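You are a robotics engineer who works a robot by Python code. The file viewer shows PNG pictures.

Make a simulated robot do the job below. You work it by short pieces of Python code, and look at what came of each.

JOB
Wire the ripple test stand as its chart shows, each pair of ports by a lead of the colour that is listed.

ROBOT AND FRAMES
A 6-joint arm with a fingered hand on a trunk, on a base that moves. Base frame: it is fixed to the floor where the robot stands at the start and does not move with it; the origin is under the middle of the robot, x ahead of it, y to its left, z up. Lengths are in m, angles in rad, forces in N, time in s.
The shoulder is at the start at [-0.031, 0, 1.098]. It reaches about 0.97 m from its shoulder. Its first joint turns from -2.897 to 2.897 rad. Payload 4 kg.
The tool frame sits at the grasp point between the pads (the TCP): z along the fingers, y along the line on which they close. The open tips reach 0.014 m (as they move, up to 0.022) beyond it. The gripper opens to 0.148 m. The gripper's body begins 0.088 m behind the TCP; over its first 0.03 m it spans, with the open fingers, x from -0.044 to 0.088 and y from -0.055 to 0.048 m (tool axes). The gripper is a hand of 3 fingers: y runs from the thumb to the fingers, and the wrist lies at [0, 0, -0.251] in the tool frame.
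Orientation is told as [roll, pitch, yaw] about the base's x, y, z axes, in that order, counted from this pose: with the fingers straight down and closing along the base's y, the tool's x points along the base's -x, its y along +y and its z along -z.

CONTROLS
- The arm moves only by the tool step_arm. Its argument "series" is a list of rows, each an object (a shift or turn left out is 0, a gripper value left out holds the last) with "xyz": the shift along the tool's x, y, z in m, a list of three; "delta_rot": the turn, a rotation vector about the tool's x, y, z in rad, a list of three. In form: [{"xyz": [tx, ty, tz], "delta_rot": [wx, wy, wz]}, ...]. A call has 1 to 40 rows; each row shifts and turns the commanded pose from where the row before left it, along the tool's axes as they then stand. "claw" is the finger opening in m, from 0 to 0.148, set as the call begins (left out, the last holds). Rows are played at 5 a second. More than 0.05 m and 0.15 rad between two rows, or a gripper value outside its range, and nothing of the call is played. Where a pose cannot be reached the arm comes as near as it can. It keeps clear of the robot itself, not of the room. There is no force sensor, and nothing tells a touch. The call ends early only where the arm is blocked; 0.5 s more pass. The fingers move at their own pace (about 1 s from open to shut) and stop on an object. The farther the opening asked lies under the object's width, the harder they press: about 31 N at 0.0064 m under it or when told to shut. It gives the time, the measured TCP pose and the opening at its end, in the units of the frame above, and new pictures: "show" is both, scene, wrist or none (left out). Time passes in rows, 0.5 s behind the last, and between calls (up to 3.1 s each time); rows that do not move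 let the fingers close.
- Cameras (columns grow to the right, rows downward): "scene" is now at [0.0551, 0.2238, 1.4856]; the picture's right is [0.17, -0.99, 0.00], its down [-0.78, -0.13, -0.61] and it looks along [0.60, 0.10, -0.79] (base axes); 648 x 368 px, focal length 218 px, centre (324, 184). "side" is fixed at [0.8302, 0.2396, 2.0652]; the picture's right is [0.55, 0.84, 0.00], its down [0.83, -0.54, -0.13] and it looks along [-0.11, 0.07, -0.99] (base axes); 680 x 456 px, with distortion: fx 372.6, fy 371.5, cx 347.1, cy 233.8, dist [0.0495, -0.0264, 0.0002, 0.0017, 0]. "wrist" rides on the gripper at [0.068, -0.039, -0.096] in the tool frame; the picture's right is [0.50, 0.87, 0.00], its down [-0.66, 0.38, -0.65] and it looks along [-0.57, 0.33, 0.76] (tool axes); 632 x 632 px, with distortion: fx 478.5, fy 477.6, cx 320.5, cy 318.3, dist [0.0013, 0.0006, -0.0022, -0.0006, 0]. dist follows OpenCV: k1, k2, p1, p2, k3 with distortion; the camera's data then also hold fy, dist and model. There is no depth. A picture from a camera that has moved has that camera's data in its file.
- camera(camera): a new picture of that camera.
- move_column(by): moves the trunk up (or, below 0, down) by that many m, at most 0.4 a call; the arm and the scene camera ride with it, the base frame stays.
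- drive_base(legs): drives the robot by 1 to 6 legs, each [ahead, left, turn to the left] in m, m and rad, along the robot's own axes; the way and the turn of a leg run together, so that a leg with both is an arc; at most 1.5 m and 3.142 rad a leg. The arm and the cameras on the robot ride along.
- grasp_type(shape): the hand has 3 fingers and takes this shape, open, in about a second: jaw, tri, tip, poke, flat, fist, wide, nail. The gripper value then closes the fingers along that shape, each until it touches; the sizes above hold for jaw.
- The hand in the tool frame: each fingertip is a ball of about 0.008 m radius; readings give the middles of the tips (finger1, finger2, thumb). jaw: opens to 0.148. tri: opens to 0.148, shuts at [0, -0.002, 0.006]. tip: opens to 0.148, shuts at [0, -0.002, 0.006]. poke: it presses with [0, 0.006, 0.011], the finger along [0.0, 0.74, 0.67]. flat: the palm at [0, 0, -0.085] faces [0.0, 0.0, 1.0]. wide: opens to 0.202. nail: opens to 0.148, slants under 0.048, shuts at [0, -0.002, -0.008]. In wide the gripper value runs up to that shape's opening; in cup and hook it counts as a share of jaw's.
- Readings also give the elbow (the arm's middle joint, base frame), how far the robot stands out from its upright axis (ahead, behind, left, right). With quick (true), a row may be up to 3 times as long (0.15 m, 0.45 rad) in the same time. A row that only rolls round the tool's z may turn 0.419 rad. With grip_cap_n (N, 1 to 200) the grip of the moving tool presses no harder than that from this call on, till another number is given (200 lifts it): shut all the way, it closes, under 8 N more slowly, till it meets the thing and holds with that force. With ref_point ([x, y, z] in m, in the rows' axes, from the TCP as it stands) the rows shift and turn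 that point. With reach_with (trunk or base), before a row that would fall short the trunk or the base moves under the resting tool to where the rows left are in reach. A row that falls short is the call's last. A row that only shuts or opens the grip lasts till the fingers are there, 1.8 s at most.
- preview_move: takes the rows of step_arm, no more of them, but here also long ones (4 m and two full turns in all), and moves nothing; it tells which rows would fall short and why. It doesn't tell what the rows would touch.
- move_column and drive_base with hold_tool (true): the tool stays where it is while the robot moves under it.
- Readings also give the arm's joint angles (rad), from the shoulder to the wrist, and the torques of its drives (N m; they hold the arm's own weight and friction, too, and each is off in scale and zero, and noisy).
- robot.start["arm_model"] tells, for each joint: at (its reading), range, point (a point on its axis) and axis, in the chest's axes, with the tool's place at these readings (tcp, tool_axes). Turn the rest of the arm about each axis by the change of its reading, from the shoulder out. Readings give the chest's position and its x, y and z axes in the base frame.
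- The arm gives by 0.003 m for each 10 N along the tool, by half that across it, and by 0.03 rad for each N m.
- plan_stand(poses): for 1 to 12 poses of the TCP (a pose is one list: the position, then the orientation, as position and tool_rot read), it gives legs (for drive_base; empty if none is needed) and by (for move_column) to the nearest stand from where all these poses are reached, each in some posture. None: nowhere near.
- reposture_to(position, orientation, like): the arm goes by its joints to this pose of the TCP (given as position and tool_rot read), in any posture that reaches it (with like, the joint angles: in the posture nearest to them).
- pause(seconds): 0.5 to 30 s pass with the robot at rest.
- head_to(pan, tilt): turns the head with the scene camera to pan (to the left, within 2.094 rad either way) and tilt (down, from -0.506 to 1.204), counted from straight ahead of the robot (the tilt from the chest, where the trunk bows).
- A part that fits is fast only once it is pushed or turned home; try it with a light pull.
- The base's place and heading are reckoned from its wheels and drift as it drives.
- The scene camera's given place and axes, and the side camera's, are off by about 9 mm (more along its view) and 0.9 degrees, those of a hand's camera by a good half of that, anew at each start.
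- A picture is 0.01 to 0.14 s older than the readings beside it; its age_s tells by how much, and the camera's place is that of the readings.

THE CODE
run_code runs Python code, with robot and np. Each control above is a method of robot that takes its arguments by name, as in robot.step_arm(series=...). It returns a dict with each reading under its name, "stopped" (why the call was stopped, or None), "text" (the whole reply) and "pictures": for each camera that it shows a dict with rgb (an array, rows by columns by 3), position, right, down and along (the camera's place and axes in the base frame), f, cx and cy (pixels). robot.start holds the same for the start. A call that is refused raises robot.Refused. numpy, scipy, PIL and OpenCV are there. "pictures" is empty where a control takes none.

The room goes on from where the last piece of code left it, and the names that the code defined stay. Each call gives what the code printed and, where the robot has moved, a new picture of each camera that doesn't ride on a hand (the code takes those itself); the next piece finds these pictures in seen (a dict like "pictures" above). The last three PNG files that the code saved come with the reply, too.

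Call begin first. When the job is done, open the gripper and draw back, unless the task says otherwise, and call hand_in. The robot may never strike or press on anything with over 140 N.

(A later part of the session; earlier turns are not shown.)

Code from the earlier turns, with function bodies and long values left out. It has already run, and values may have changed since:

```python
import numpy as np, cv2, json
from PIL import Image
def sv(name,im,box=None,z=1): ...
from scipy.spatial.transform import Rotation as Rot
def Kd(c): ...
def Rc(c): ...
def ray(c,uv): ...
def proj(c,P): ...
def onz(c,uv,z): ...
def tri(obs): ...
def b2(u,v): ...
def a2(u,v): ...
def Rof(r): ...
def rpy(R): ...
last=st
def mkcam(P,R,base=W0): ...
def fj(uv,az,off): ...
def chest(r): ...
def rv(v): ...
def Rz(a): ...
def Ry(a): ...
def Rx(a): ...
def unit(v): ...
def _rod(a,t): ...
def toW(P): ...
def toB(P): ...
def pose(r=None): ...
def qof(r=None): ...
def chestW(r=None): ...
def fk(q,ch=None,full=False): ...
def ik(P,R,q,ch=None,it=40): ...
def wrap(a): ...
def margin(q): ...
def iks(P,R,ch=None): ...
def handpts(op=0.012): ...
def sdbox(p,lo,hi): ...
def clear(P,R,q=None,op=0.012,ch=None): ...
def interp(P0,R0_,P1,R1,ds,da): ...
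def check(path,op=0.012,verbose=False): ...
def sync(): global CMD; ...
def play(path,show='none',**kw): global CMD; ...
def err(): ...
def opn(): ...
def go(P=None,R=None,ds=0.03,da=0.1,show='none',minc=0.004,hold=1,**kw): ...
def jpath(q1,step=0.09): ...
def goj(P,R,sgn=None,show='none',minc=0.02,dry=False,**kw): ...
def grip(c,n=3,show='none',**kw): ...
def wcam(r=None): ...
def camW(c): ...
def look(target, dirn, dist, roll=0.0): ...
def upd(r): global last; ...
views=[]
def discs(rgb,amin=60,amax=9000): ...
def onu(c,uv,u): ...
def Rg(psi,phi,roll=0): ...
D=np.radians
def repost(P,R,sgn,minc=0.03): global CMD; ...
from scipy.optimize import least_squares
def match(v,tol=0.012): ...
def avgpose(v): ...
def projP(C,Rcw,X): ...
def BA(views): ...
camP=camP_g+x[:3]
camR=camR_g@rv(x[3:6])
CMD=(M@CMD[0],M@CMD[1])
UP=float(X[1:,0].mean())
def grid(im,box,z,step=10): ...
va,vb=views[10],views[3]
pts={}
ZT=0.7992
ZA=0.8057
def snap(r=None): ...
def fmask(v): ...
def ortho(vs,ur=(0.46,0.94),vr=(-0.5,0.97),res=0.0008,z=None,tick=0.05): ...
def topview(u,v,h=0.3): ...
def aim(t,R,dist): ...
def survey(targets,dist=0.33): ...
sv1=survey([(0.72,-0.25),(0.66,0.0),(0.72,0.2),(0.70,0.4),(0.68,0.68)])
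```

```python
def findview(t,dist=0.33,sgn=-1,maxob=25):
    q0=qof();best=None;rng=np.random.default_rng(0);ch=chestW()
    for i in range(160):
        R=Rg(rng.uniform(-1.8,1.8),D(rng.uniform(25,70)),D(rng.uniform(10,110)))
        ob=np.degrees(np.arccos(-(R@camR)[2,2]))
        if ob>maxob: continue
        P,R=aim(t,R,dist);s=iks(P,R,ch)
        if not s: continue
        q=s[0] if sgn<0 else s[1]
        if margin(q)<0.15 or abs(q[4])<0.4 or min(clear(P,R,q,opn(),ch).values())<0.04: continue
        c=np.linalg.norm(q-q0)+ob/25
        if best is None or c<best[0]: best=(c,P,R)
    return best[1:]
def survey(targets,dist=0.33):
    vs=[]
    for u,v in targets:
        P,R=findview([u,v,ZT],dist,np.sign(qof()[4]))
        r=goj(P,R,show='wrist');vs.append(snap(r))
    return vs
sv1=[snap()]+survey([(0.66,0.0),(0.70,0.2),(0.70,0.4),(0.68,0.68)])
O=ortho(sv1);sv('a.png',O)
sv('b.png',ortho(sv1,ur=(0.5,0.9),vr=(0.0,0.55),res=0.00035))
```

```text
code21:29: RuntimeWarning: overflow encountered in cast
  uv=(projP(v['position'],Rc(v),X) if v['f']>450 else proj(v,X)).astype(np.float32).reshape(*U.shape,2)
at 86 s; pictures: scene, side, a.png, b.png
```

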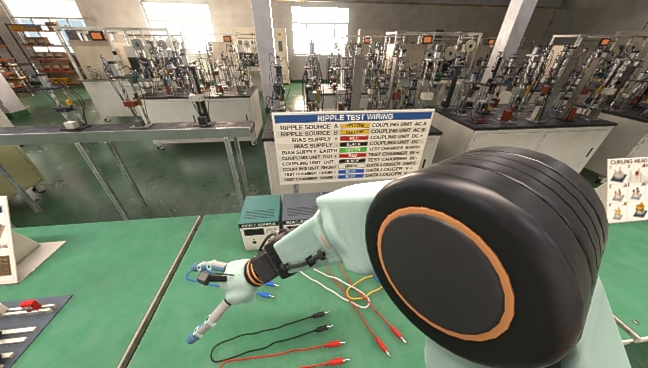

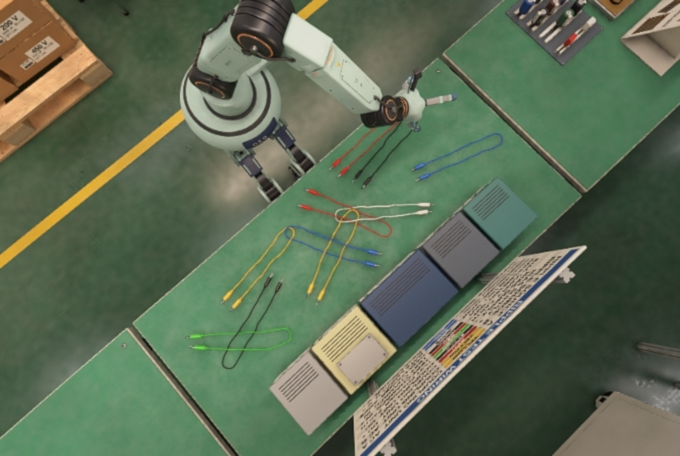

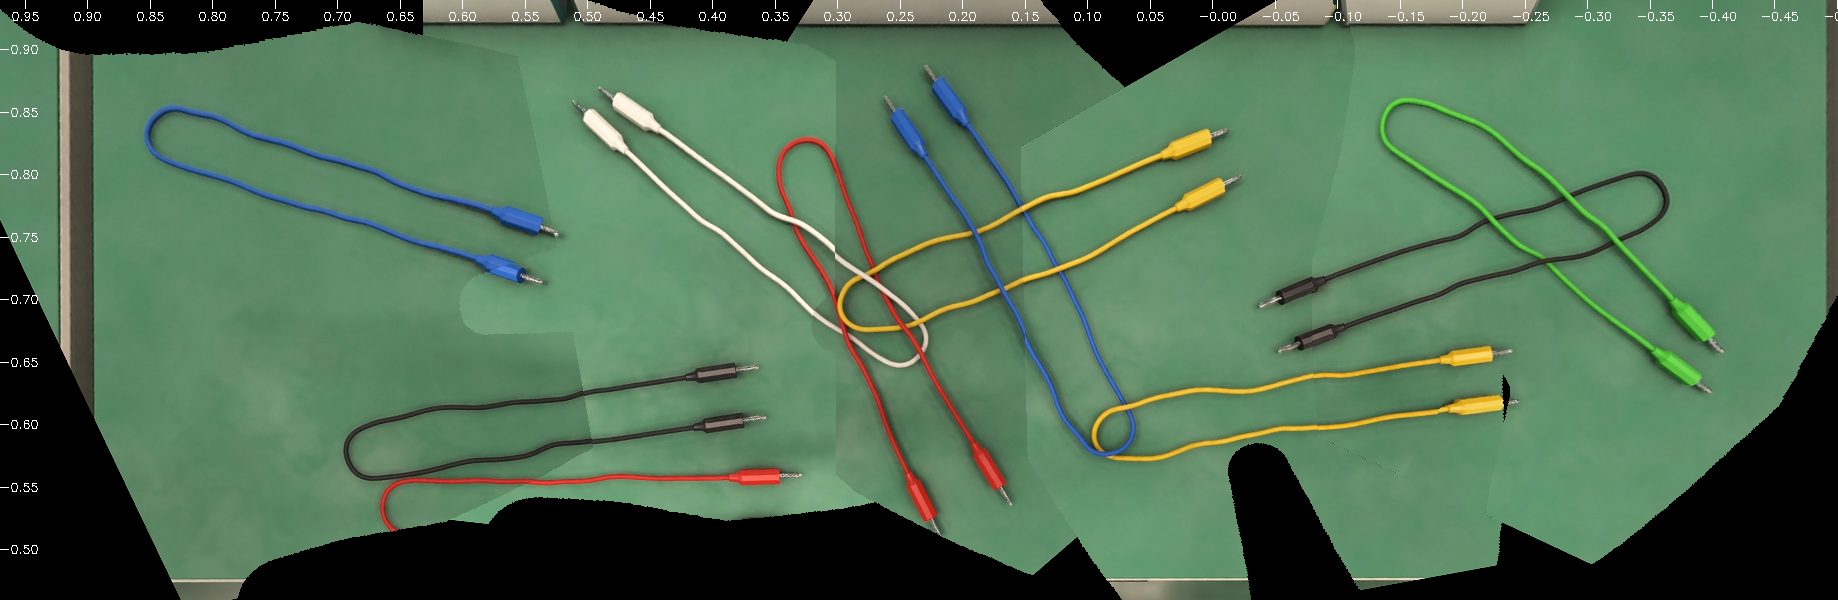

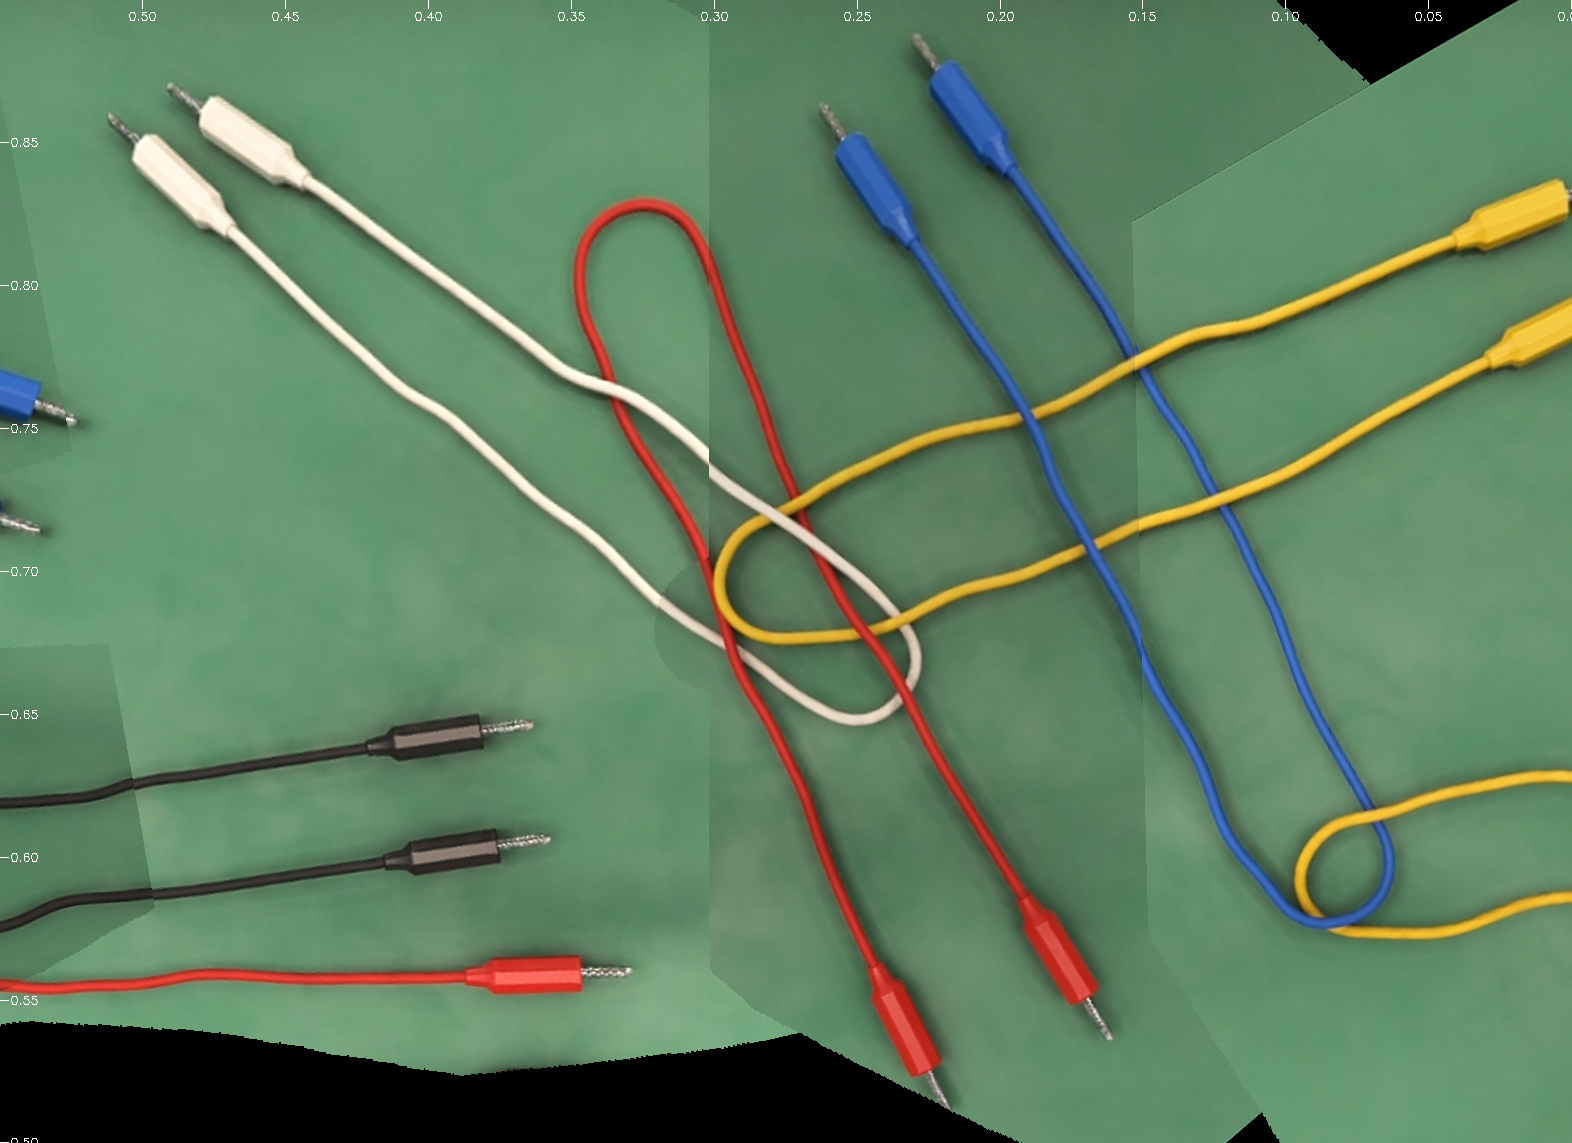

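```python
from scipy.ndimage import map_coordinates, gaussian_filter
PD=dict(R=0.00704,Lb=0.030,Lp=0.018,rp=0.002,Lc=0.0335,rc=0.0042,Le=0.040,re=0.0031)
def plugR(psi,pitch=0,roll=0): return Rz(psi)@Ry(pitch)@Rx(roll)   # x = pin direction
ANG=np.radians(22.5+45*np.arange(8))
def ring(x,r): return np.c_[np.full(8,x),r*np.cos(ANG),r*np.sin(ANG)]
def plug_edges(O,Rp,C,D_=None):
    # returns list of (p0,p1,kind,n) visible edges in plug coordinates
    d=D_ or PD;c=(C-O)@Rp;E=[]
    F=ring(0,d['R']);B=ring(-d['Lb'],d['R']);Cn=ring(-d['Lc'],d['rc']);En=ring(-d['Le'],d['re'])
    def vis(A,Bq):
        o=[]
        for i in range(8):
            j=(i+1)%8;n=np.cross(A[j]-A[i],Bq[i]-A[i]);n*=np.sign(n[1:]@(A[i]+A[j])[1:]);o.append(n@(c-A[i])>0)
        return o
    vb=vis(F,B);ve=vis(Cn,En)
    for i in range(8):
        j=(i+1)%8
        if vb[i]!=vb[i-1]: E.append((('F',i),('B',i),'sil',10))
        elif vb[i]: E.append((('F',i),('B',i),'in',6))
        if vb[i] or c[0]>0: E.append((('F',i),('F',j),'front',3))
        if ve[i]!=ve[i-1] and c[0]<0: E.append((('C',i),('E',i),'sl',3))
    return E
def plug_samples(O,Rp,C,d,E=None):
    V=dict(F=ring(0,d['R']),B=ring(-d['Lb'],d['R']),C=ring(-d['Lc'],d['rc']),E=ring(-d['Le'],d['re']))
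    S=[];T=[];Kn=[]
    for a,b,k,n in E:
        p,q=V[a[0]][a[1]],V[b[0]][b[1]]
        for s in (np.arange(n)+0.7)/(n+0.4): S.append(p+(q-p)*s);T.append(unit(q-p));Kn.append(k)
    c=(C-O)@Rp;side=unit(np.cross([1,0,0],c));
    tip=np.array([d['Lp']-d['rp'],0,0]);vd=unit(tip-c);fw=unit(np.array([1.,0,0])-vd*vd[0])
    for sg in(-1,1):
        for xx in np.linspace(0.007,0.0145,6): S.append(np.array([xx,0,0])+sg*side*d['rp']);T.append([1,0,0]);Kn.append('pin')
    for a in np.radians([-40,-20,0,20,40]):
        S.append(tip+d['rp']*(fw*np.cos(a)+side*np.sin(a)));T.append(-fw*np.sin(a)+side*np.cos(a));Kn.append('tip')
    return O+np.array(S)@Rp.T,np.array(T,float)@Rp.T,Kn
def edge_search(img,uv,nr,rng):
    s=np.arange(-rng-1,rng+1.01,0.25);tg=np.c_[-nr[:,1],nr[:,0]];pr=0
    for o in(-1,0,1):
        X=uv[:,None,:]+nr[:,None,:]*s[None,:,None]+o*tg[:,None,:]
        pr=pr+np.stack([map_coordinates(img[...,k],[X[...,1],X[...,0]],order=1,mode='nearest') for k in range(3)],-1)/3
    g=np.linalg.norm(pr[:,8:]-pr[:,:-8],axis=-1);ss=s[4:-4]
    gw=g*np.exp(-0.5*(ss/(rng*1.0))**2);k=gw.argmax(1);off=[]
    for i,kk in enumerate(k):
        a,b=max(0,kk-3),min(len(ss),kk+4);w=np.maximum(g[i,a:b]-0.7*g[i,kk],0)+1e-9;off.append((w@ss[a:b])/w.sum())
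    return np.array(off),g[np.arange(len(k)),k]
WK=dict(sil=1,front=1,pin=0.6,tip=0.8,sl=0.5);WK['in']=0.6
def fitplug(cams,par2pose,x0,sig,prior=None,ranges=(6,4,3,2,2),masks=None,dims=None):
    x=np.array(x0,float);x00=x.copy();imgs=[gaussian_filter(c['rgb'].astype(float),(0.5,0.5,0)) for c in cams]
    for rg in ranges:
        obs=[];O,Rp=par2pose(x);d=dims(x) if dims else PD
        for ci,c in enumerate(cams):
            C=c['position'];Rk=Rc(c);E=plug_edges(O,Rp,C,d);S,T,Kn=plug_samples(O,Rp,C,d,E)
            uv=projP(C,Rk,S);t=projP(C,Rk,S+T*1e-4)-uv;t/=np.linalg.norm(t,axis=1)[:,None];nr=np.c_[-t[:,1],t[:,0]]
            off,g=edge_search(imgs[ci],uv,nr,rg)
            w=np.array([WK[k] for k in Kn])*np.clip((g-4)/12,0,1)*((uv>2)&(uv<629)).all(1)
            if rg>4.5: w*=np.array([k!='in' for k in Kn])
            if masks is not None: w*=masks[ci][np.clip(uv[:,1].astype(int),0,631),np.clip(uv[:,0].astype(int),0,631)]==0
            obs.append((C,Rk,E,uv+nr*off[:,None],nr,w))
        def f(x):
            O,Rp=par2pose(x);d=dims(x) if dims else PD;r=[]
            for C,Rk,E,m,nr,w in obs:
                e=((projP(C,Rk,plug_samples(O,Rp,C,d,E)[0])-m)*nr).sum(1)/0.4;sc=max(1,rg/2)
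                r.append(w*np.sign(e)*sc*np.sqrt(np.log1p((e/sc)**2)))
            r.append((x-x00)/sig)
            if prior: r.append(prior(O,Rp))
            return np.concatenate(r)
        s=least_squares(f,x,x_scale=np.minimum(sig,0.3),max_nfev=20);x=s.x
    return x,dict(cost=float(s.cost),n=float(sum((o[5]**2).sum() for o in obs)),obs=obs,cov=np.linalg.inv(s.jac.T@s.jac))
def overlay(c,O,Rp,z=6,pad=25,obs=None,extra=(),d=None,box=None):
    d=d or PD;C=c['position'];Rk=Rc(c)
    ax=projP(C,Rk,O+np.array([[d['Lp'],0,0],[-d['Le'],0,0]])@Rp.T)
    if box is None:
        lo=np.clip(ax.min(0)-pad,0,600).astype(int);hi=np.clip(ax.max(0)+pad,30,632).astype(int);box=(*lo,*hi)
    A=grid(c['rgb'],tuple(int(b) for b in box),z);lo=np.array(box[:2])
    px=lambda uv:tuple(np.round((uv-lo+0.5)*z-0.5).astype(int).tolist())
    S,T,Kn=plug_samples(O,Rp,C,d,plug_edges(O,Rp,C,d))
    for uv in projP(C,Rk,S): cv2.circle(A,px(uv),2,(0,255,255),-1)
    for rr in (ring(-d['Lb'],d['R']),ring(-d['Le'],d['re'])):
        for uv in projP(C,Rk,O+rr@Rp.T): cv2.circle(A,px(uv),2,(255,128,0),-1)
    for X in extra: cv2.drawMarker(A,px(projP(C,Rk,X)[0]),(255,0,255),cv2.MARKER_CROSS,14,1)
    return A
def hcat(ims):
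    h=max(i.shape[0] for i in ims);return np.hstack([np.pad(i,((0,h-i.shape[0]),(0,4),(0,0))) for i in ims])
for tip,fc in [(pts['tip'],np.array([0.7909,-0.0063,ZA]))]:
    psi=np.arctan2(*(tip-pts['end'])[1::-1])
    p2=lambda x:(x[:3],plugR(*x[3:6]));dm=lambda x:dict(PD,R=x[6],Lp=x[7],rp=x[8])
    xx,inf=fitplug([views[10],views[3],views[4]],p2,[*fc,psi,0,0,0.00704,0.018,0.002],np.array([.003]*3+[.1,.1,.3,.001,.002,.001]),dims=dm)
    print(xx,xx[6:]*1e3,inf['cost'],inf['n'])
    sv('a.png',hcat([overlay(c,*p2(xx),d=dm(xx)) for c in (views[10],views[3])]))
```

```text
[ 0.7908 -0.0062  0.8059 -1.1113  0.0095 -0.0223  0.0064  0.0164  0.001 ] [ 6.4363 16.3756  0.9923] 34.503452503511376 133.4038688427943
at 86 s; pictures: none, as the robot has not moved
```

View /workdir/runs/start0/a.png

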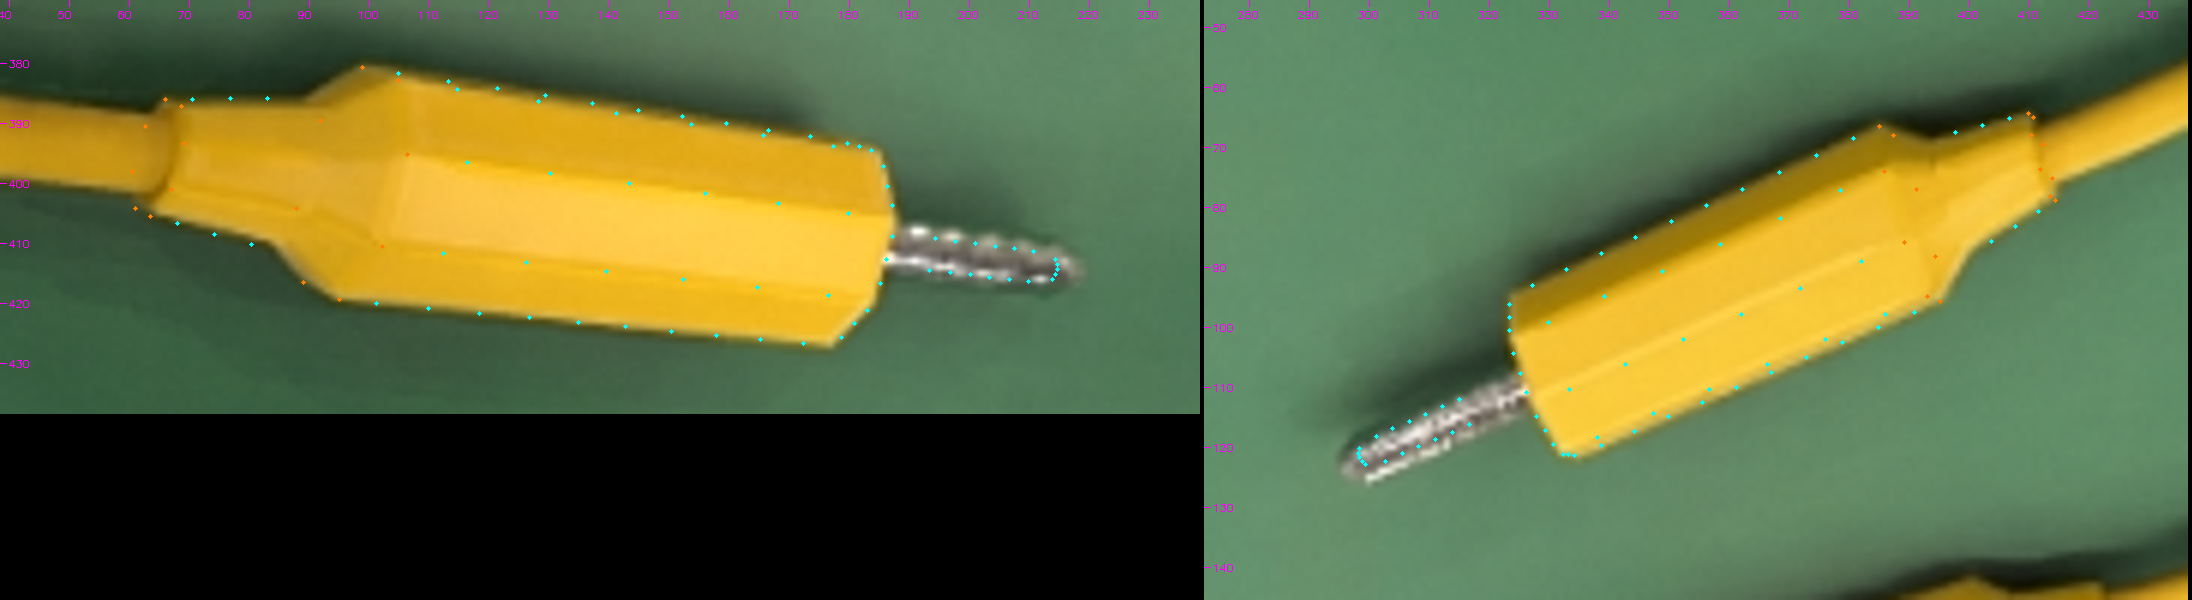

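```python
def outer_search(img,uv,nr,rng):
    s=np.arange(rng+2,-rng-0.01,-0.25);tg=np.c_[-nr[:,1],nr[:,0]]
    X=uv[:,None,:]+nr[:,None,:]*s[None,:,None]
    pr=np.stack([map_coordinates(img[...,k],[X[...,1],X[...,0]],order=1,mode='nearest') for k in range(3)],-1)
    bg=pr[:,:6].mean(1,keepdims=True)
    ch=lambda p:p/(p.sum(-1,keepdims=True)+30)*400
    dv=np.sqrt(((pr-bg)**2).sum(-1)*0.25+((ch(pr)-ch(bg))**2).sum(-1));off=[];g=[]
    for i in range(len(uv)):
        k=np.argmax(dv[i]>12)
        if k<=5: off.append(0);g.append(0);continue
        th=max(12,0.5*dv[i,k:k+6].max());k=np.argmax(dv[i]>=th)
        off.append(s[k-1]-0.25*(th-dv[i,k-1])/(dv[i,k]-dv[i,k-1]+1e-9));g.append(20)
    return np.array(off),np.array(g)
def fitplug(cams,par2pose,x0,sig,prior=None,ranges=(6,4,3,2,2),masks=None,dims=None):
    x=np.array(x0,float);x00=x.copy();imgs=[gaussian_filter(c['rgb'].astype(float),(0.5,0.5,0)) for c in cams]
    for rg in ranges:
        obs=[];O,Rp=par2pose(x);d=dims(x) if dims else PD
        for ci,c in enumerate(cams):
            C=c['position'];Rk=Rc(c);E=plug_edges(O,Rp,C,d);S,T,Kn=plug_samples(O,Rp,C,d,E)
            uv=projP(C,Rk,S);t=projP(C,Rk,S+T*1e-4)-uv;t/=np.linalg.norm(t,axis=1)[:,None];nr=np.c_[-t[:,1],t[:,0]]
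            cen=projP(C,Rk,O+Rp[:,0]*0.011);nr*=np.where(((uv-cen)*nr).sum(1)<0,-1,1)[:,None]
            off,g=edge_search(imgs[ci],uv,nr,rg)
            ip=np.array([k in('pin','tip') for k in Kn]);off[ip],g[ip]=outer_search(imgs[ci],uv[ip],nr[ip],rg)
            w=np.array([WK[k] for k in Kn])*np.clip((g-4)/12,0,1)*((uv>2)&(uv<629)).all(1)
            if rg>4.5: w*=np.array([k!='in' for k in Kn])
            if masks is not None: w*=masks[ci][np.clip(uv[:,1].astype(int),0,631),np.clip(uv[:,0].astype(int),0,631)]==0
            obs.append((C,Rk,E,uv+nr*off[:,None],nr,w))
        def f(x):
            O,Rp=par2pose(x);d=dims(x) if dims else PD;r=[]
            for C,Rk,E,m,nr,w in obs:
                e=((projP(C,Rk,plug_samples(O,Rp,C,d,E)[0])-m)*nr).sum(1)/0.4;sc=max(1,rg/2)
                r.append(w*np.sign(e)*sc*np.sqrt(np.log1p((e/sc)**2)))
            r.append((x-x00)/sig)
            if prior: r.append(prior(O,Rp))
            return np.concatenate(r)
        s=least_squares(f,x,x_scale=np.minimum(sig,0.3),max_nfev=20);x=s.x
    return x,dict(cost=float(s.cost),n=float(sum((o[5]**2).sum() for o in obs)),obs=obs,cov=np.linalg.inv(s.jac.T@s.jac))
PD.update(R=0.0065,rp=0.0016,rc=0.0038,re=0.0028)
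_sv=sv
def sv(name,im,box=None,z=1):
    if isinstance(im,dict): im=im['rgb']
    I=Image.fromarray(np.asarray(im).astype(np.uint8))
    if box: I=I.crop(box)
    z=min(z,1900/I.width,1500/I.height)
    if z!=1: I=I.resize((int(I.width*z),int(I.height*z)),Image.LANCZOS)
    I.save(name)
for tip,fc in [(pts['tip'],np.array([0.7909,-0.0063,ZA])),(pts['tip2'],pts['tip2']-0.018*np.array([np.cos(-1.23),np.sin(-1.23),0]))]:
    psi=np.arctan2(*(tip-fc)[1::-1])
    xx,inf=fitplug([views[10],views[3],views[9]],p2,[*fc,psi,0,0,0.0065,0.018,0.0016],np.array([.003]*3+[.1,.1,.3,.001,.002,.001]),dims=dm)
    print(xx,xx[6:]*1e3,inf['cost'],inf['n'])
    sv('a.png',hcat([overlay(c,*p2(xx),d=dm(xx),z=5) for c in (views[10],views[3])]))
```

```text
[ 0.7908 -0.0061  0.8059 -1.1105  0.0002 -0.0483  0.0064  0.0184  0.0016] [ 6.4456 18.3839  1.623 ] 40.86848706121837 140.10838363687492
[ 0.8296  0.004   0.8059 -1.2064 -0.01    0.0554  0.0064  0.0181  0.0018] [ 6.379  18.106   1.7685] 32.53152208664632 118.88731437887421
at 86 s; pictures: a.png
```

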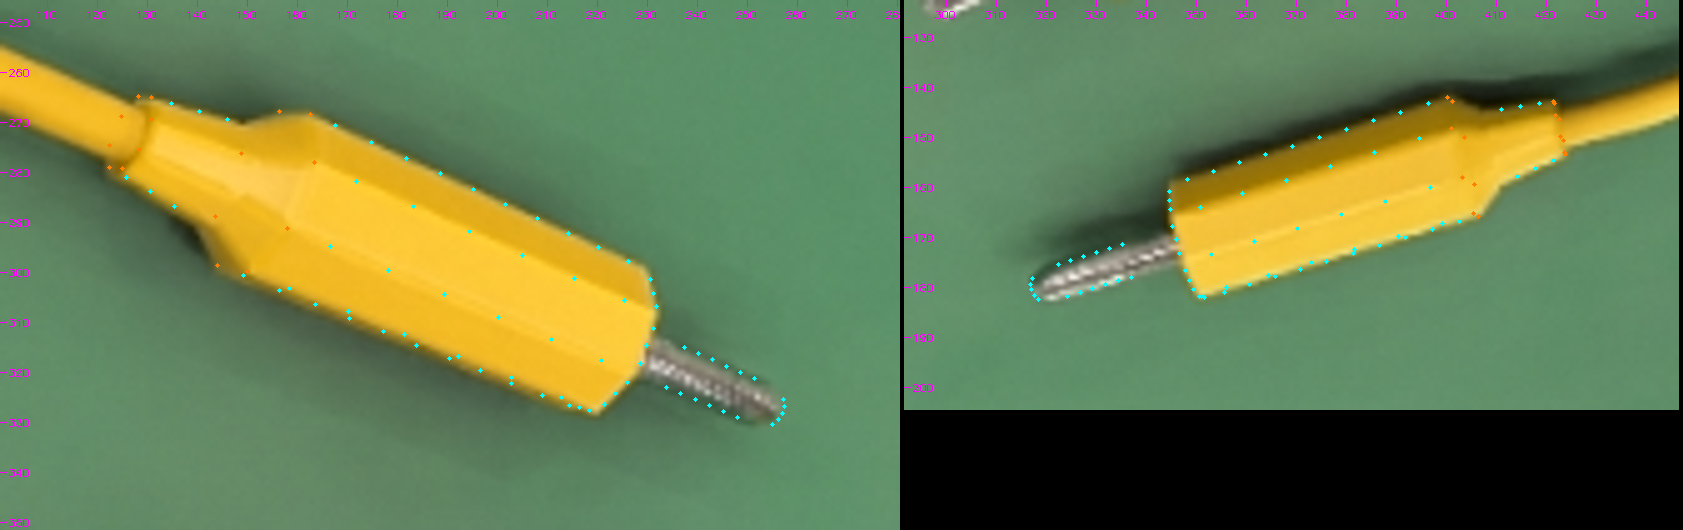

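```python
PD.update(R=0.00645,rp=0.0017,Lp=0.0181);ZT=0.7999;ZA=0.8059;UE=0.476
def grasp_pose(O,psi,phi,s=0.023,h=0.002,r=0.0162,zt=0.006):
    R=Rg(psi,phi);a=np.array([np.cos(psi),np.sin(psi),0])
    cen=np.array(O)+a*(-s+0.5*r*np.sin(phi))+[0,0,h+0.5*r*np.cos(phi)]
    return cen-R[:,2]*zt,R
def locate(v,O,psi,search=0.004,show=True):
    best=None;m=fmask(v)
    p2=lambda x:(np.array([x[0],x[1],ZA+x[4]]),plugR(x[2],x[5],x[3]))
    a=np.array([np.cos(psi),np.sin(psi)]);b=np.array([-a[1],a[0]])
    for da,db in [(0,0),(1,0),(-1,0),(0,1),(0,-1)] if search else [(0,0)]:
        x0=[*(np.array(O[:2])+search*(a*da+b*db)),psi,0,0,0]
        x,inf=fitplug([v],p2,x0,np.array([.01,.01,.3,.1,.0004,.02]),masks=[m],ranges=(10,7,4,2,2))
        sc=inf['n']-1.5*inf['cost']
        if best is None or sc>best[0]: best=(sc,x,inf)
    _,x,inf=best;O,Rp=p2(x)
    print('plug',O,'psi',np.degrees(x[2]).round(1),'roll',np.degrees(x[3]).round(0),'n',round(inf['n']),'cost',round(inf['cost']))
    return O,x[2],Rp
def fromtip(tip,rear):
    d=np.array(tip)-np.array(rear);psi=np.arctan2(d[1],d[0]);return np.array([*(np.array(tip)-0.018*unit(d)),ZA]),psi
def opx(px,py,ur=(0.46,0.94),vr=(-0.5,0.97),res=0.0008): return np.array([ur[1]-py*res,vr[1]-px*res])
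O,psi=fromtip(opx(559,235),opx(492,211));print(O,np.degrees(psi))
phi=D(45)
P,R=grasp_pose(O,psi,phi)
print([q.round(2) for q in iks(P,R)], goj(P+[0,0,0.05],R,dry=True))
```

```text
[0.7581 0.5397 0.8059] -109.70797884297858
Traceback (most recent call last):
  File "code26", line 25, in <module>
    print([q.round(2) for q in iks(P,R)], goj(P+[0,0,0.05],R,dry=True))
                                          ~~~^^^^^^^^^^^^^^^^^^^^^^^^^
RuntimeError: no ik
at 86 s; pictures: none, as the robot has not moved
```

```python
PL={'bl1a':((559,235),(492,211)),'bl1b':((545,282),(478,259)),'k1a':((758,368),(686,377)),'k1b':((766,418),(694,428)),'r1a':((802,476),(729,478)),
'wa':((599,88),(658,130)),'wb':((573,101),(626,151)),'bl2a':((926,66),(967,125)),'bl2b':((886,96),(924,157)),'r2a':((1011,504),(975,443)),'r2b':((941,535),(909,472)),
'y1a':((1228,131),(1162,156)),'y1b':((1241,177),(1176,209)),'k2a':((1260,306),(1326,281)),'k2b':((1278,351),(1345,327)),'y2a':((1512,351),(1441,360)),'y2b':((1519,401),(1447,409)),'ga':((1723,351),(1670,297)),'gb':((1711,391),(1652,348))}
PL={k:fromtip(opx(*a),opx(*b)) for k,(a,b) in PL.items()}
for k,(O,psi) in PL.items():
    P,R=grasp_pose(O,psi,phi);s=iks(P,R)
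    print(k,O[:2],round(np.degrees(psi)),[(q.round(1).tolist(),round(margin(q),2)) for q in s],clear(P,R,s[0] if s else None))
```

```text
bl1a [0.7581 0.5397] -110 [] {'table': 0.0008, 'box': 0.0473, 'chart': 0.2318}
bl1b [0.7202 0.551 ] -109 [] {'table': 0.0008, 'box': 0.0863, 'chart': 0.2739}
k1a [0.6434 0.3815] -83 [([-0.7, 0.9, 1.6, 2.3, -1.2, 0.6], 0.53), ([-0.7, 0.9, 1.6, -0.8, 1.2, -2.6], 0.44)] {'table': 0.0008, 'box': 0.1889, 'chart': 0.3789}
k1b [0.6031 0.375 ] -82 [([-0.7, 0.8, 1.7, 2.3, -1.1, 0.7], 0.55), ([-0.7, 0.8, 1.7, -0.8, 1.1, -2.5], 0.53)] {'table': 0.0008, 'box': 0.2301, 'chart': 0.4201}
r1a [0.5587 0.3464] -88 [([-0.7, 0.8, 1.9, 2.4, -1.1, 0.8], 0.5), ([-0.7, 0.8, 1.9, -0.8, 1.1, -2.4], 0.63)] {'table': 0.0008, 'box': 0.2667, 'chart': 0.4567}
wa [0.8592 0.4761] 55 [([-0.1, 0.9, 1.5, -1.6, -0.5, 2.0], 1.03), ([-0.1, 0.9, 1.5, 1.6, 0.5, -1.2], 1.05)] {'table': 0.0008, 'box': 0.0577, 'chart': 0.2477}
wb [0.8468 0.4985] 47 [([-0.2, 0.8, 1.6, -1.2, -0.4, 1.8], 0.94), ([-0.2, 0.8, 1.6, 1.9, 0.4, -1.4], 0.94)] {'table': 0.0008, 'box': 0.072, 'chart': 0.262}
bl2a [0.8724 0.2189] 35 [([0.2, 0.8, 1.6, -1.5, -0.6, 1.9], 0.95), ([0.2, 0.8, 1.6, 1.7, 0.6, -1.3], 0.95)] {'table': 0.0008, 'box': 0.0475, 'chart': 0.2375}
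bl2b [0.8479 0.2517] 32 [([0.2, 0.8, 1.8, -1.2, -0.6, 1.7], 0.8), ([0.2, 0.8, 1.8, 1.9, 0.6, -1.5], 0.8)] {'table': 0.0008, 'box': 0.0722, 'chart': 0.2622}
r2a [0.5523 0.1703] -149 [([-0.1, 0.8, 1.6, 2.8, -1.3, 0.8], 0.07), ([-0.1, 0.8, 1.6, -0.4, 1.3, -2.3], 0.67)] {'table': 0.0008, 'box': 0.1379, 'chart': 0.3231}
r2b [0.528  0.2254] -153 [([-0.2, 0.8, 1.7, 2.9, -1.3, 0.9], -0.02), ([-0.2, 0.8, 1.7, -0.3, 1.3, -2.2], 0.74)] {'table': 0.0008, 'box': 0.1557, 'chart': 0.3414}
y1a [0.8288 0.0044] -69 [([0.1, 0.9, 1.5, 1.8, -0.7, 0.1], 1.02), ([0.1, 0.9, 1.5, -1.3, 0.7, -3.0], -0.03)] {'table': 0.0008, 'box': 0.0226, 'chart': 0.2126}
y1b [ 0.7904 -0.0067] -64 [([0.1, 0.8, 1.7, 1.6, -0.6, 0.3], 0.87), ([0.1, 0.8, 1.7, -1.6, 0.6, -2.8], 0.18)] {'table': 0.0008, 'box': 0.0695, 'chart': 0.2595}
k2a [ 0.7016 -0.0548] 111 [] {'table': 0.0008, 'box': 0.0909, 'chart': 0.2772}
k2b [ 0.6653 -0.0693] 110 [] {'table': 0.0008, 'box': 0.1294, 'chart': 0.3187}
y2a [ 0.6569 -0.2217] -83 [([0.5, 0.8, 1.7, 1.5, -0.5, 0.3], 0.86), ([0.5, 0.8, 1.7, -1.6, 0.5, -2.8], 0.21)] {'table': 0.0008, 'box': 0.1754, 'chart': 0.3654}
y2b [ 0.6172 -0.2273] -84 [([0.6, 0.8, 1.8, 1.4, -0.5, 0.5], 0.75), ([0.6, 0.8, 1.8, -1.8, 0.5, -2.6], 0.36)] {'table': 0.0008, 'box': 0.214, 'chart': 0.404}
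ga [ 0.672  -0.3958] -136 [] {'table': 0.0008, 'box': 0.0512, 'chart': 0.2381}
gb [ 0.6378 -0.3843] -126 [] {'table': 0.0008, 'box': 0.1074, 'chart': 0.2926}
at 86 s; pictures: none, as the robot has not moved
```

```python
O,psi=PL['r1a'];P,R=grasp_pose(O,psi,phi)
r=upd(robot.grasp_type(shape='tip'))
grip(0.028,n=4)
goj(P+[0,0,0.12],R)
r=go(P+[0,0,0.04],R,show='wrist',hold=2)
v=snap(r);O,psi,Rp=locate(v,O,psi)
print(last['fingertips'],err())
sv('a.png',hcat([cv2.resize(v['rgb'],None,fx=1.5,fy=1.5),overlay(v,O,Rp,z=5)]))
```

```text
plug [0.5585 0.346  0.8059] psi -87.0 roll -0.0 n 8 cost 2
[[0.0191, 0.0111, 0.0055], [-0.0186, 0.0109, 0.0055], [-0.0001, -0.0225, 0.006]] (array([0.3722, 2.0392, 0.8298]), array([-2.1292, -3.5633,  3.7961]))
at 102 s; pictures: scene, side, a.png
```

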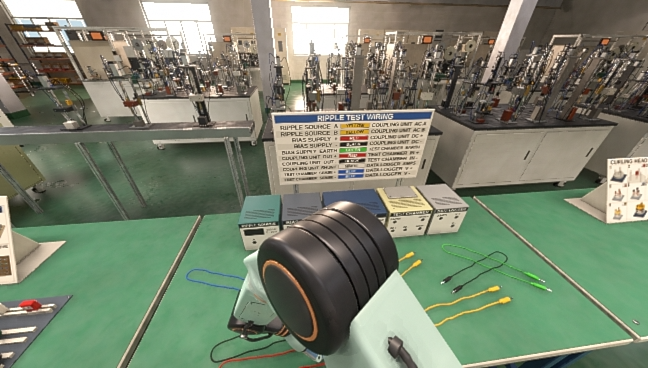

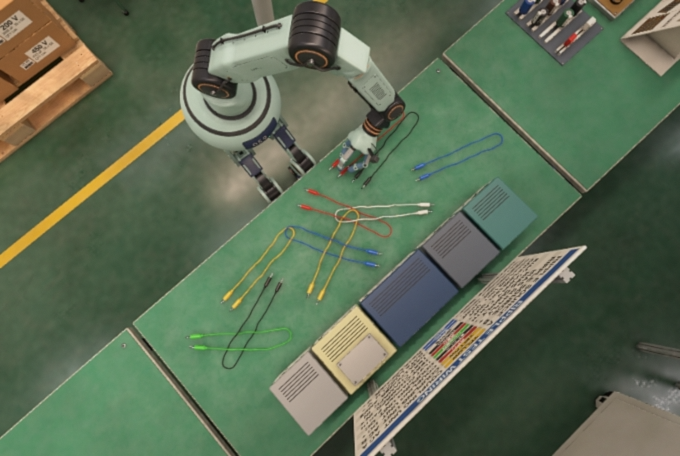

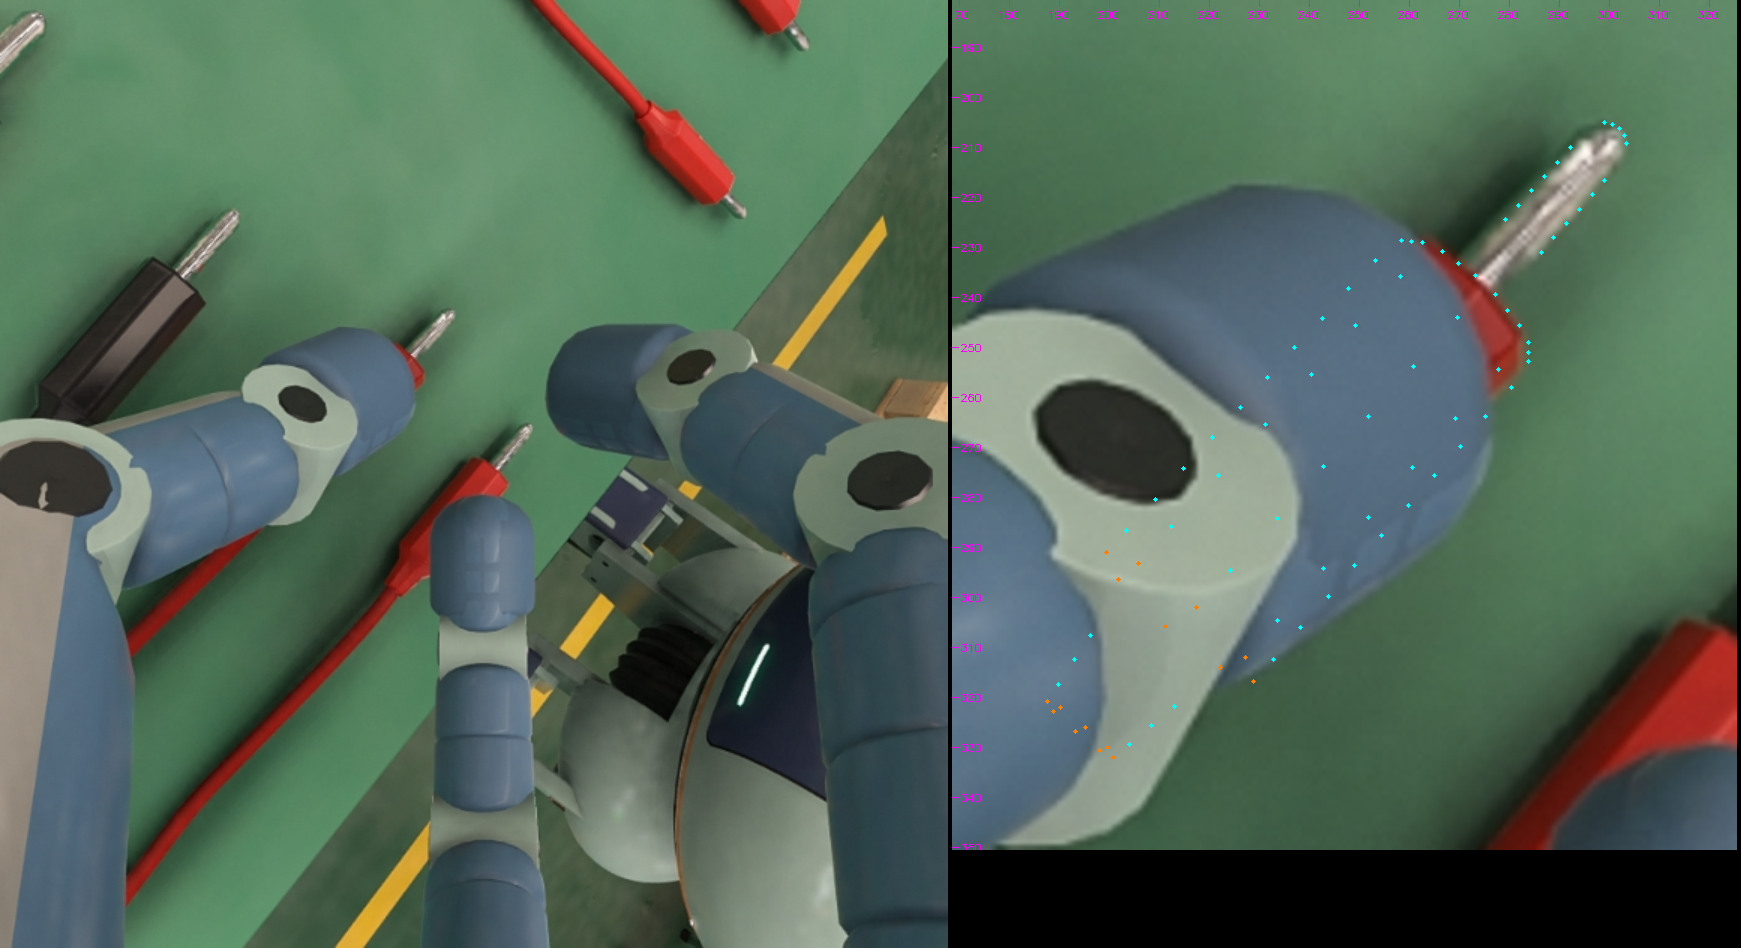

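```python
def settle(P,R,n=1,show='wrist'):
    # correct the command so that the measured pose meets (P,R)
    v=snap()
    for i in range(n):
        p,r_=v['tool'];dp=np.clip(P-p,-0.004,0.004);dr=Rot.from_matrix(R@r_.T).as_rotvec()
        v=snap(play([(CMD[0]+dp,rv(dr)@CMD[1])]*2,show='wrist'))
    return v
def perr(v,P,R): return ((v['tool'][0]-P)*1e3).round(1),(Rot.from_matrix(v['tool'][1]@R.T).as_rotvec()*1e3).round(1)
v=snap(grip(0.075,show='wrist'));O,psi,Rp=locate(v,O,psi,search=0)
im1=overlay(v,O,Rp,z=4)
P,R=grasp_pose(O,psi,phi)
grip(0.026)
r=go(P+[0,0,0.008],R,ds=0.012,show='wrist',hold=2,minc=-0.002)
v=snap(r);print(perr(v,P,R),last['joint torques'],last['fingertips'])
v=settle(P+[0,0,0.004],R);print(perr(v,P,R),last['joint torques'],last['fingertips'])
def tipsW(v): return v['tool'][0]+v['tips']@v['tool'][1].T
print((tipsW(v)-O)@Rp*1e3)
sv('a.png',hcat([im1,overlay(v,O,Rp,z=4,pad=70)]))
```

```text
plug [0.559  0.3463 0.8063] psi -88.4 roll 2.0 n 47 cost 9
(array([0.9, 0.1, 9.5]), array([-1.4, -2.5,  3.1])) [-1.84, -20.05, 0.74, -3.02, -0.23, -0.56, -0.12] [[0.0179, 0.0107, 0.0056], [-0.0186, 0.011, 0.0061], [-0.0003, -0.0209, 0.0062]]
(array([ 0.1, -1. ,  4.3]), array([-1.6, -2.9, -5.3])) [-1.52, -19.67, 1.02, -2.9, -0.25, -0.6, -0.09] [[0.0179, 0.0107, 0.0056], [-0.0186, 0.011, 0.0061], [-0.0003, -0.0209, 0.0062]]
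[[ -1.7655   0.5981  27.1293]
 [-23.805  -18.5304   5.1988]
 [-23.6105  18.2204   3.8397]]
at 107 s; pictures: scene, side, a.png
```

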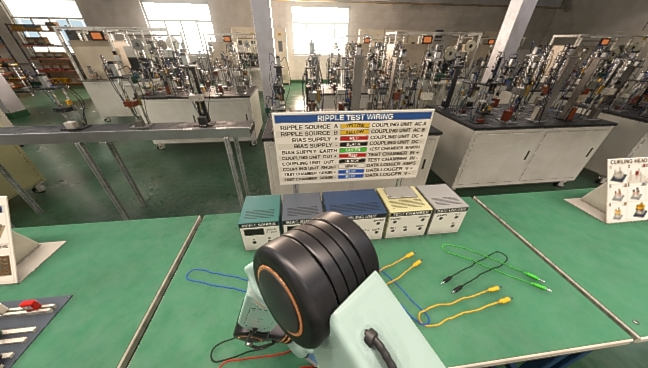

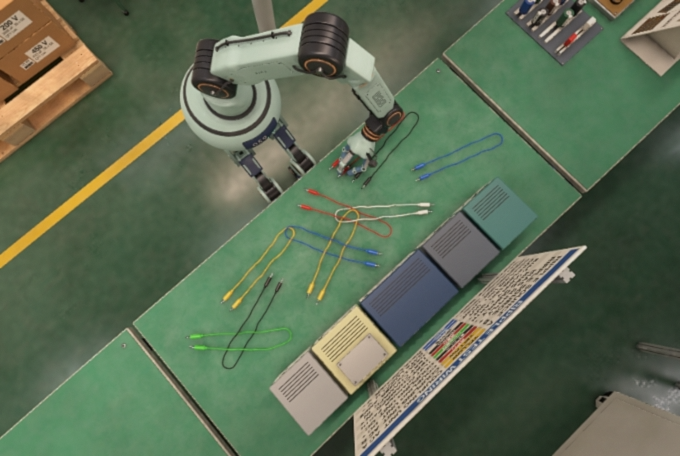

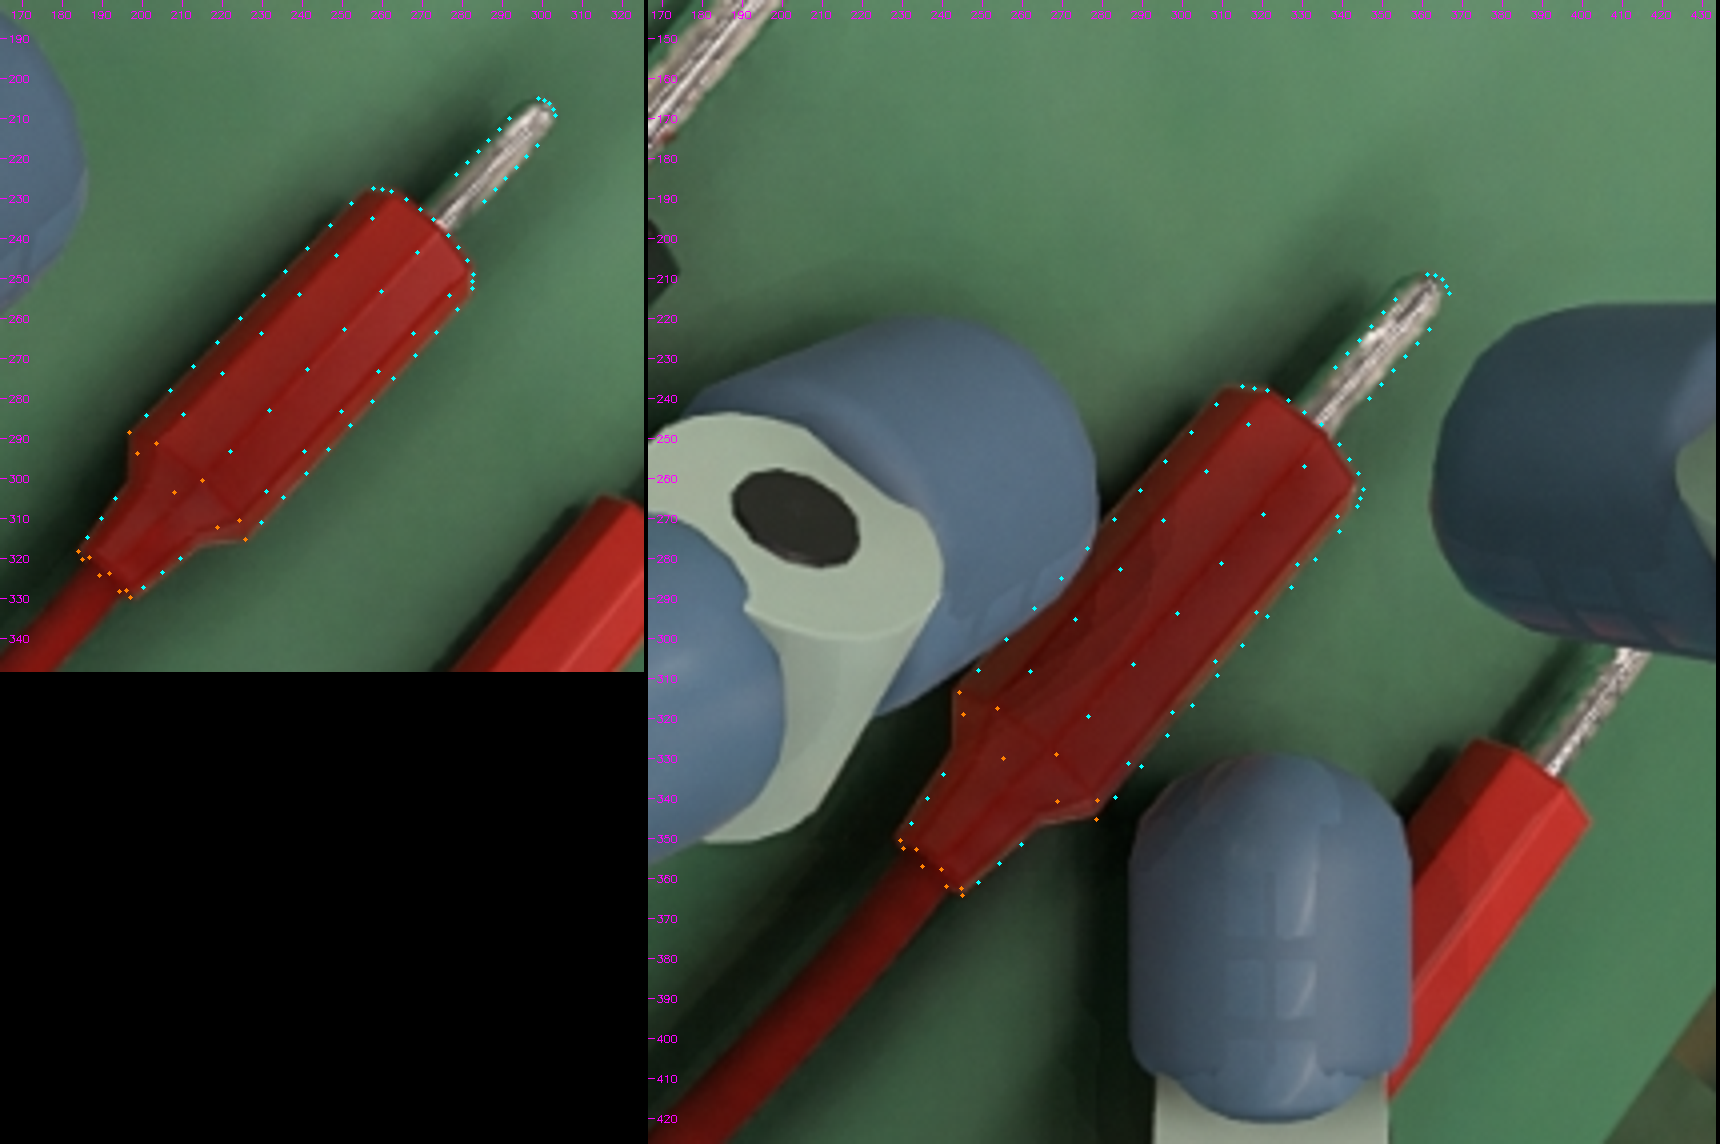

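```python
for i in range(2):
    r=go(CMD[0]+[0,0,-0.0015],show='wrist',minc=-0.01);v=snap(r);print(perr(v,P,R),last['joint torques'],((tipsW(v)-O)@Rp*1e3).round(1).tolist())
r=grip(0.0,n=8,show='wrist',grip_cap_n=8);v=snap(r)
print(last['opening'],last['fingertips'],last['joint torques'],perr(v,P,R));print((tipsW(v)-O)@Rp*1e3)
sv('a.png',overlay(v,O,Rp,z=4,pad=70))
```

```text
(array([ 0.3, -1.4,  3.4]), array([-1.7, -2.8, -4.9])) [-2.03, -18.43, 0.93, -3.25, -0.1, -0.37, -0.08] [[-1.4, 0.8, 26.1], [-23.4, -18.3, 4.2], [-23.2, 18.4, 2.9]]
(array([ 0.2, -0.7,  2.6]), array([-1.6, -5.2, -5.2])) [-1.82, -17.9, 1.24, -2.85, 0.04, -0.38, -0.18] [[-2.0, 0.6, 25.4], [-24.0, -18.5, 3.5], [-23.2, 18.1, 2.7]]
0.0085 [[0.0028, 0.0019, 0.0029], [-0.0098, 0.0073, 0.0049], [0.0001, -0.0125, 0.0055]] [-2.2, -19.12, 1.14, -3.05, -0.14, -0.42, -0.09] (array([ 0.3, -0.9,  2.5]), array([-1.4, -2.6, -5.5]))
[[-16.1127   0.487   14.8309]
 [-20.5829 -10.6996   7.9901]
 [-20.978   11.3424   5.8923]]
at 110 s; pictures: scene, side, a.png
```

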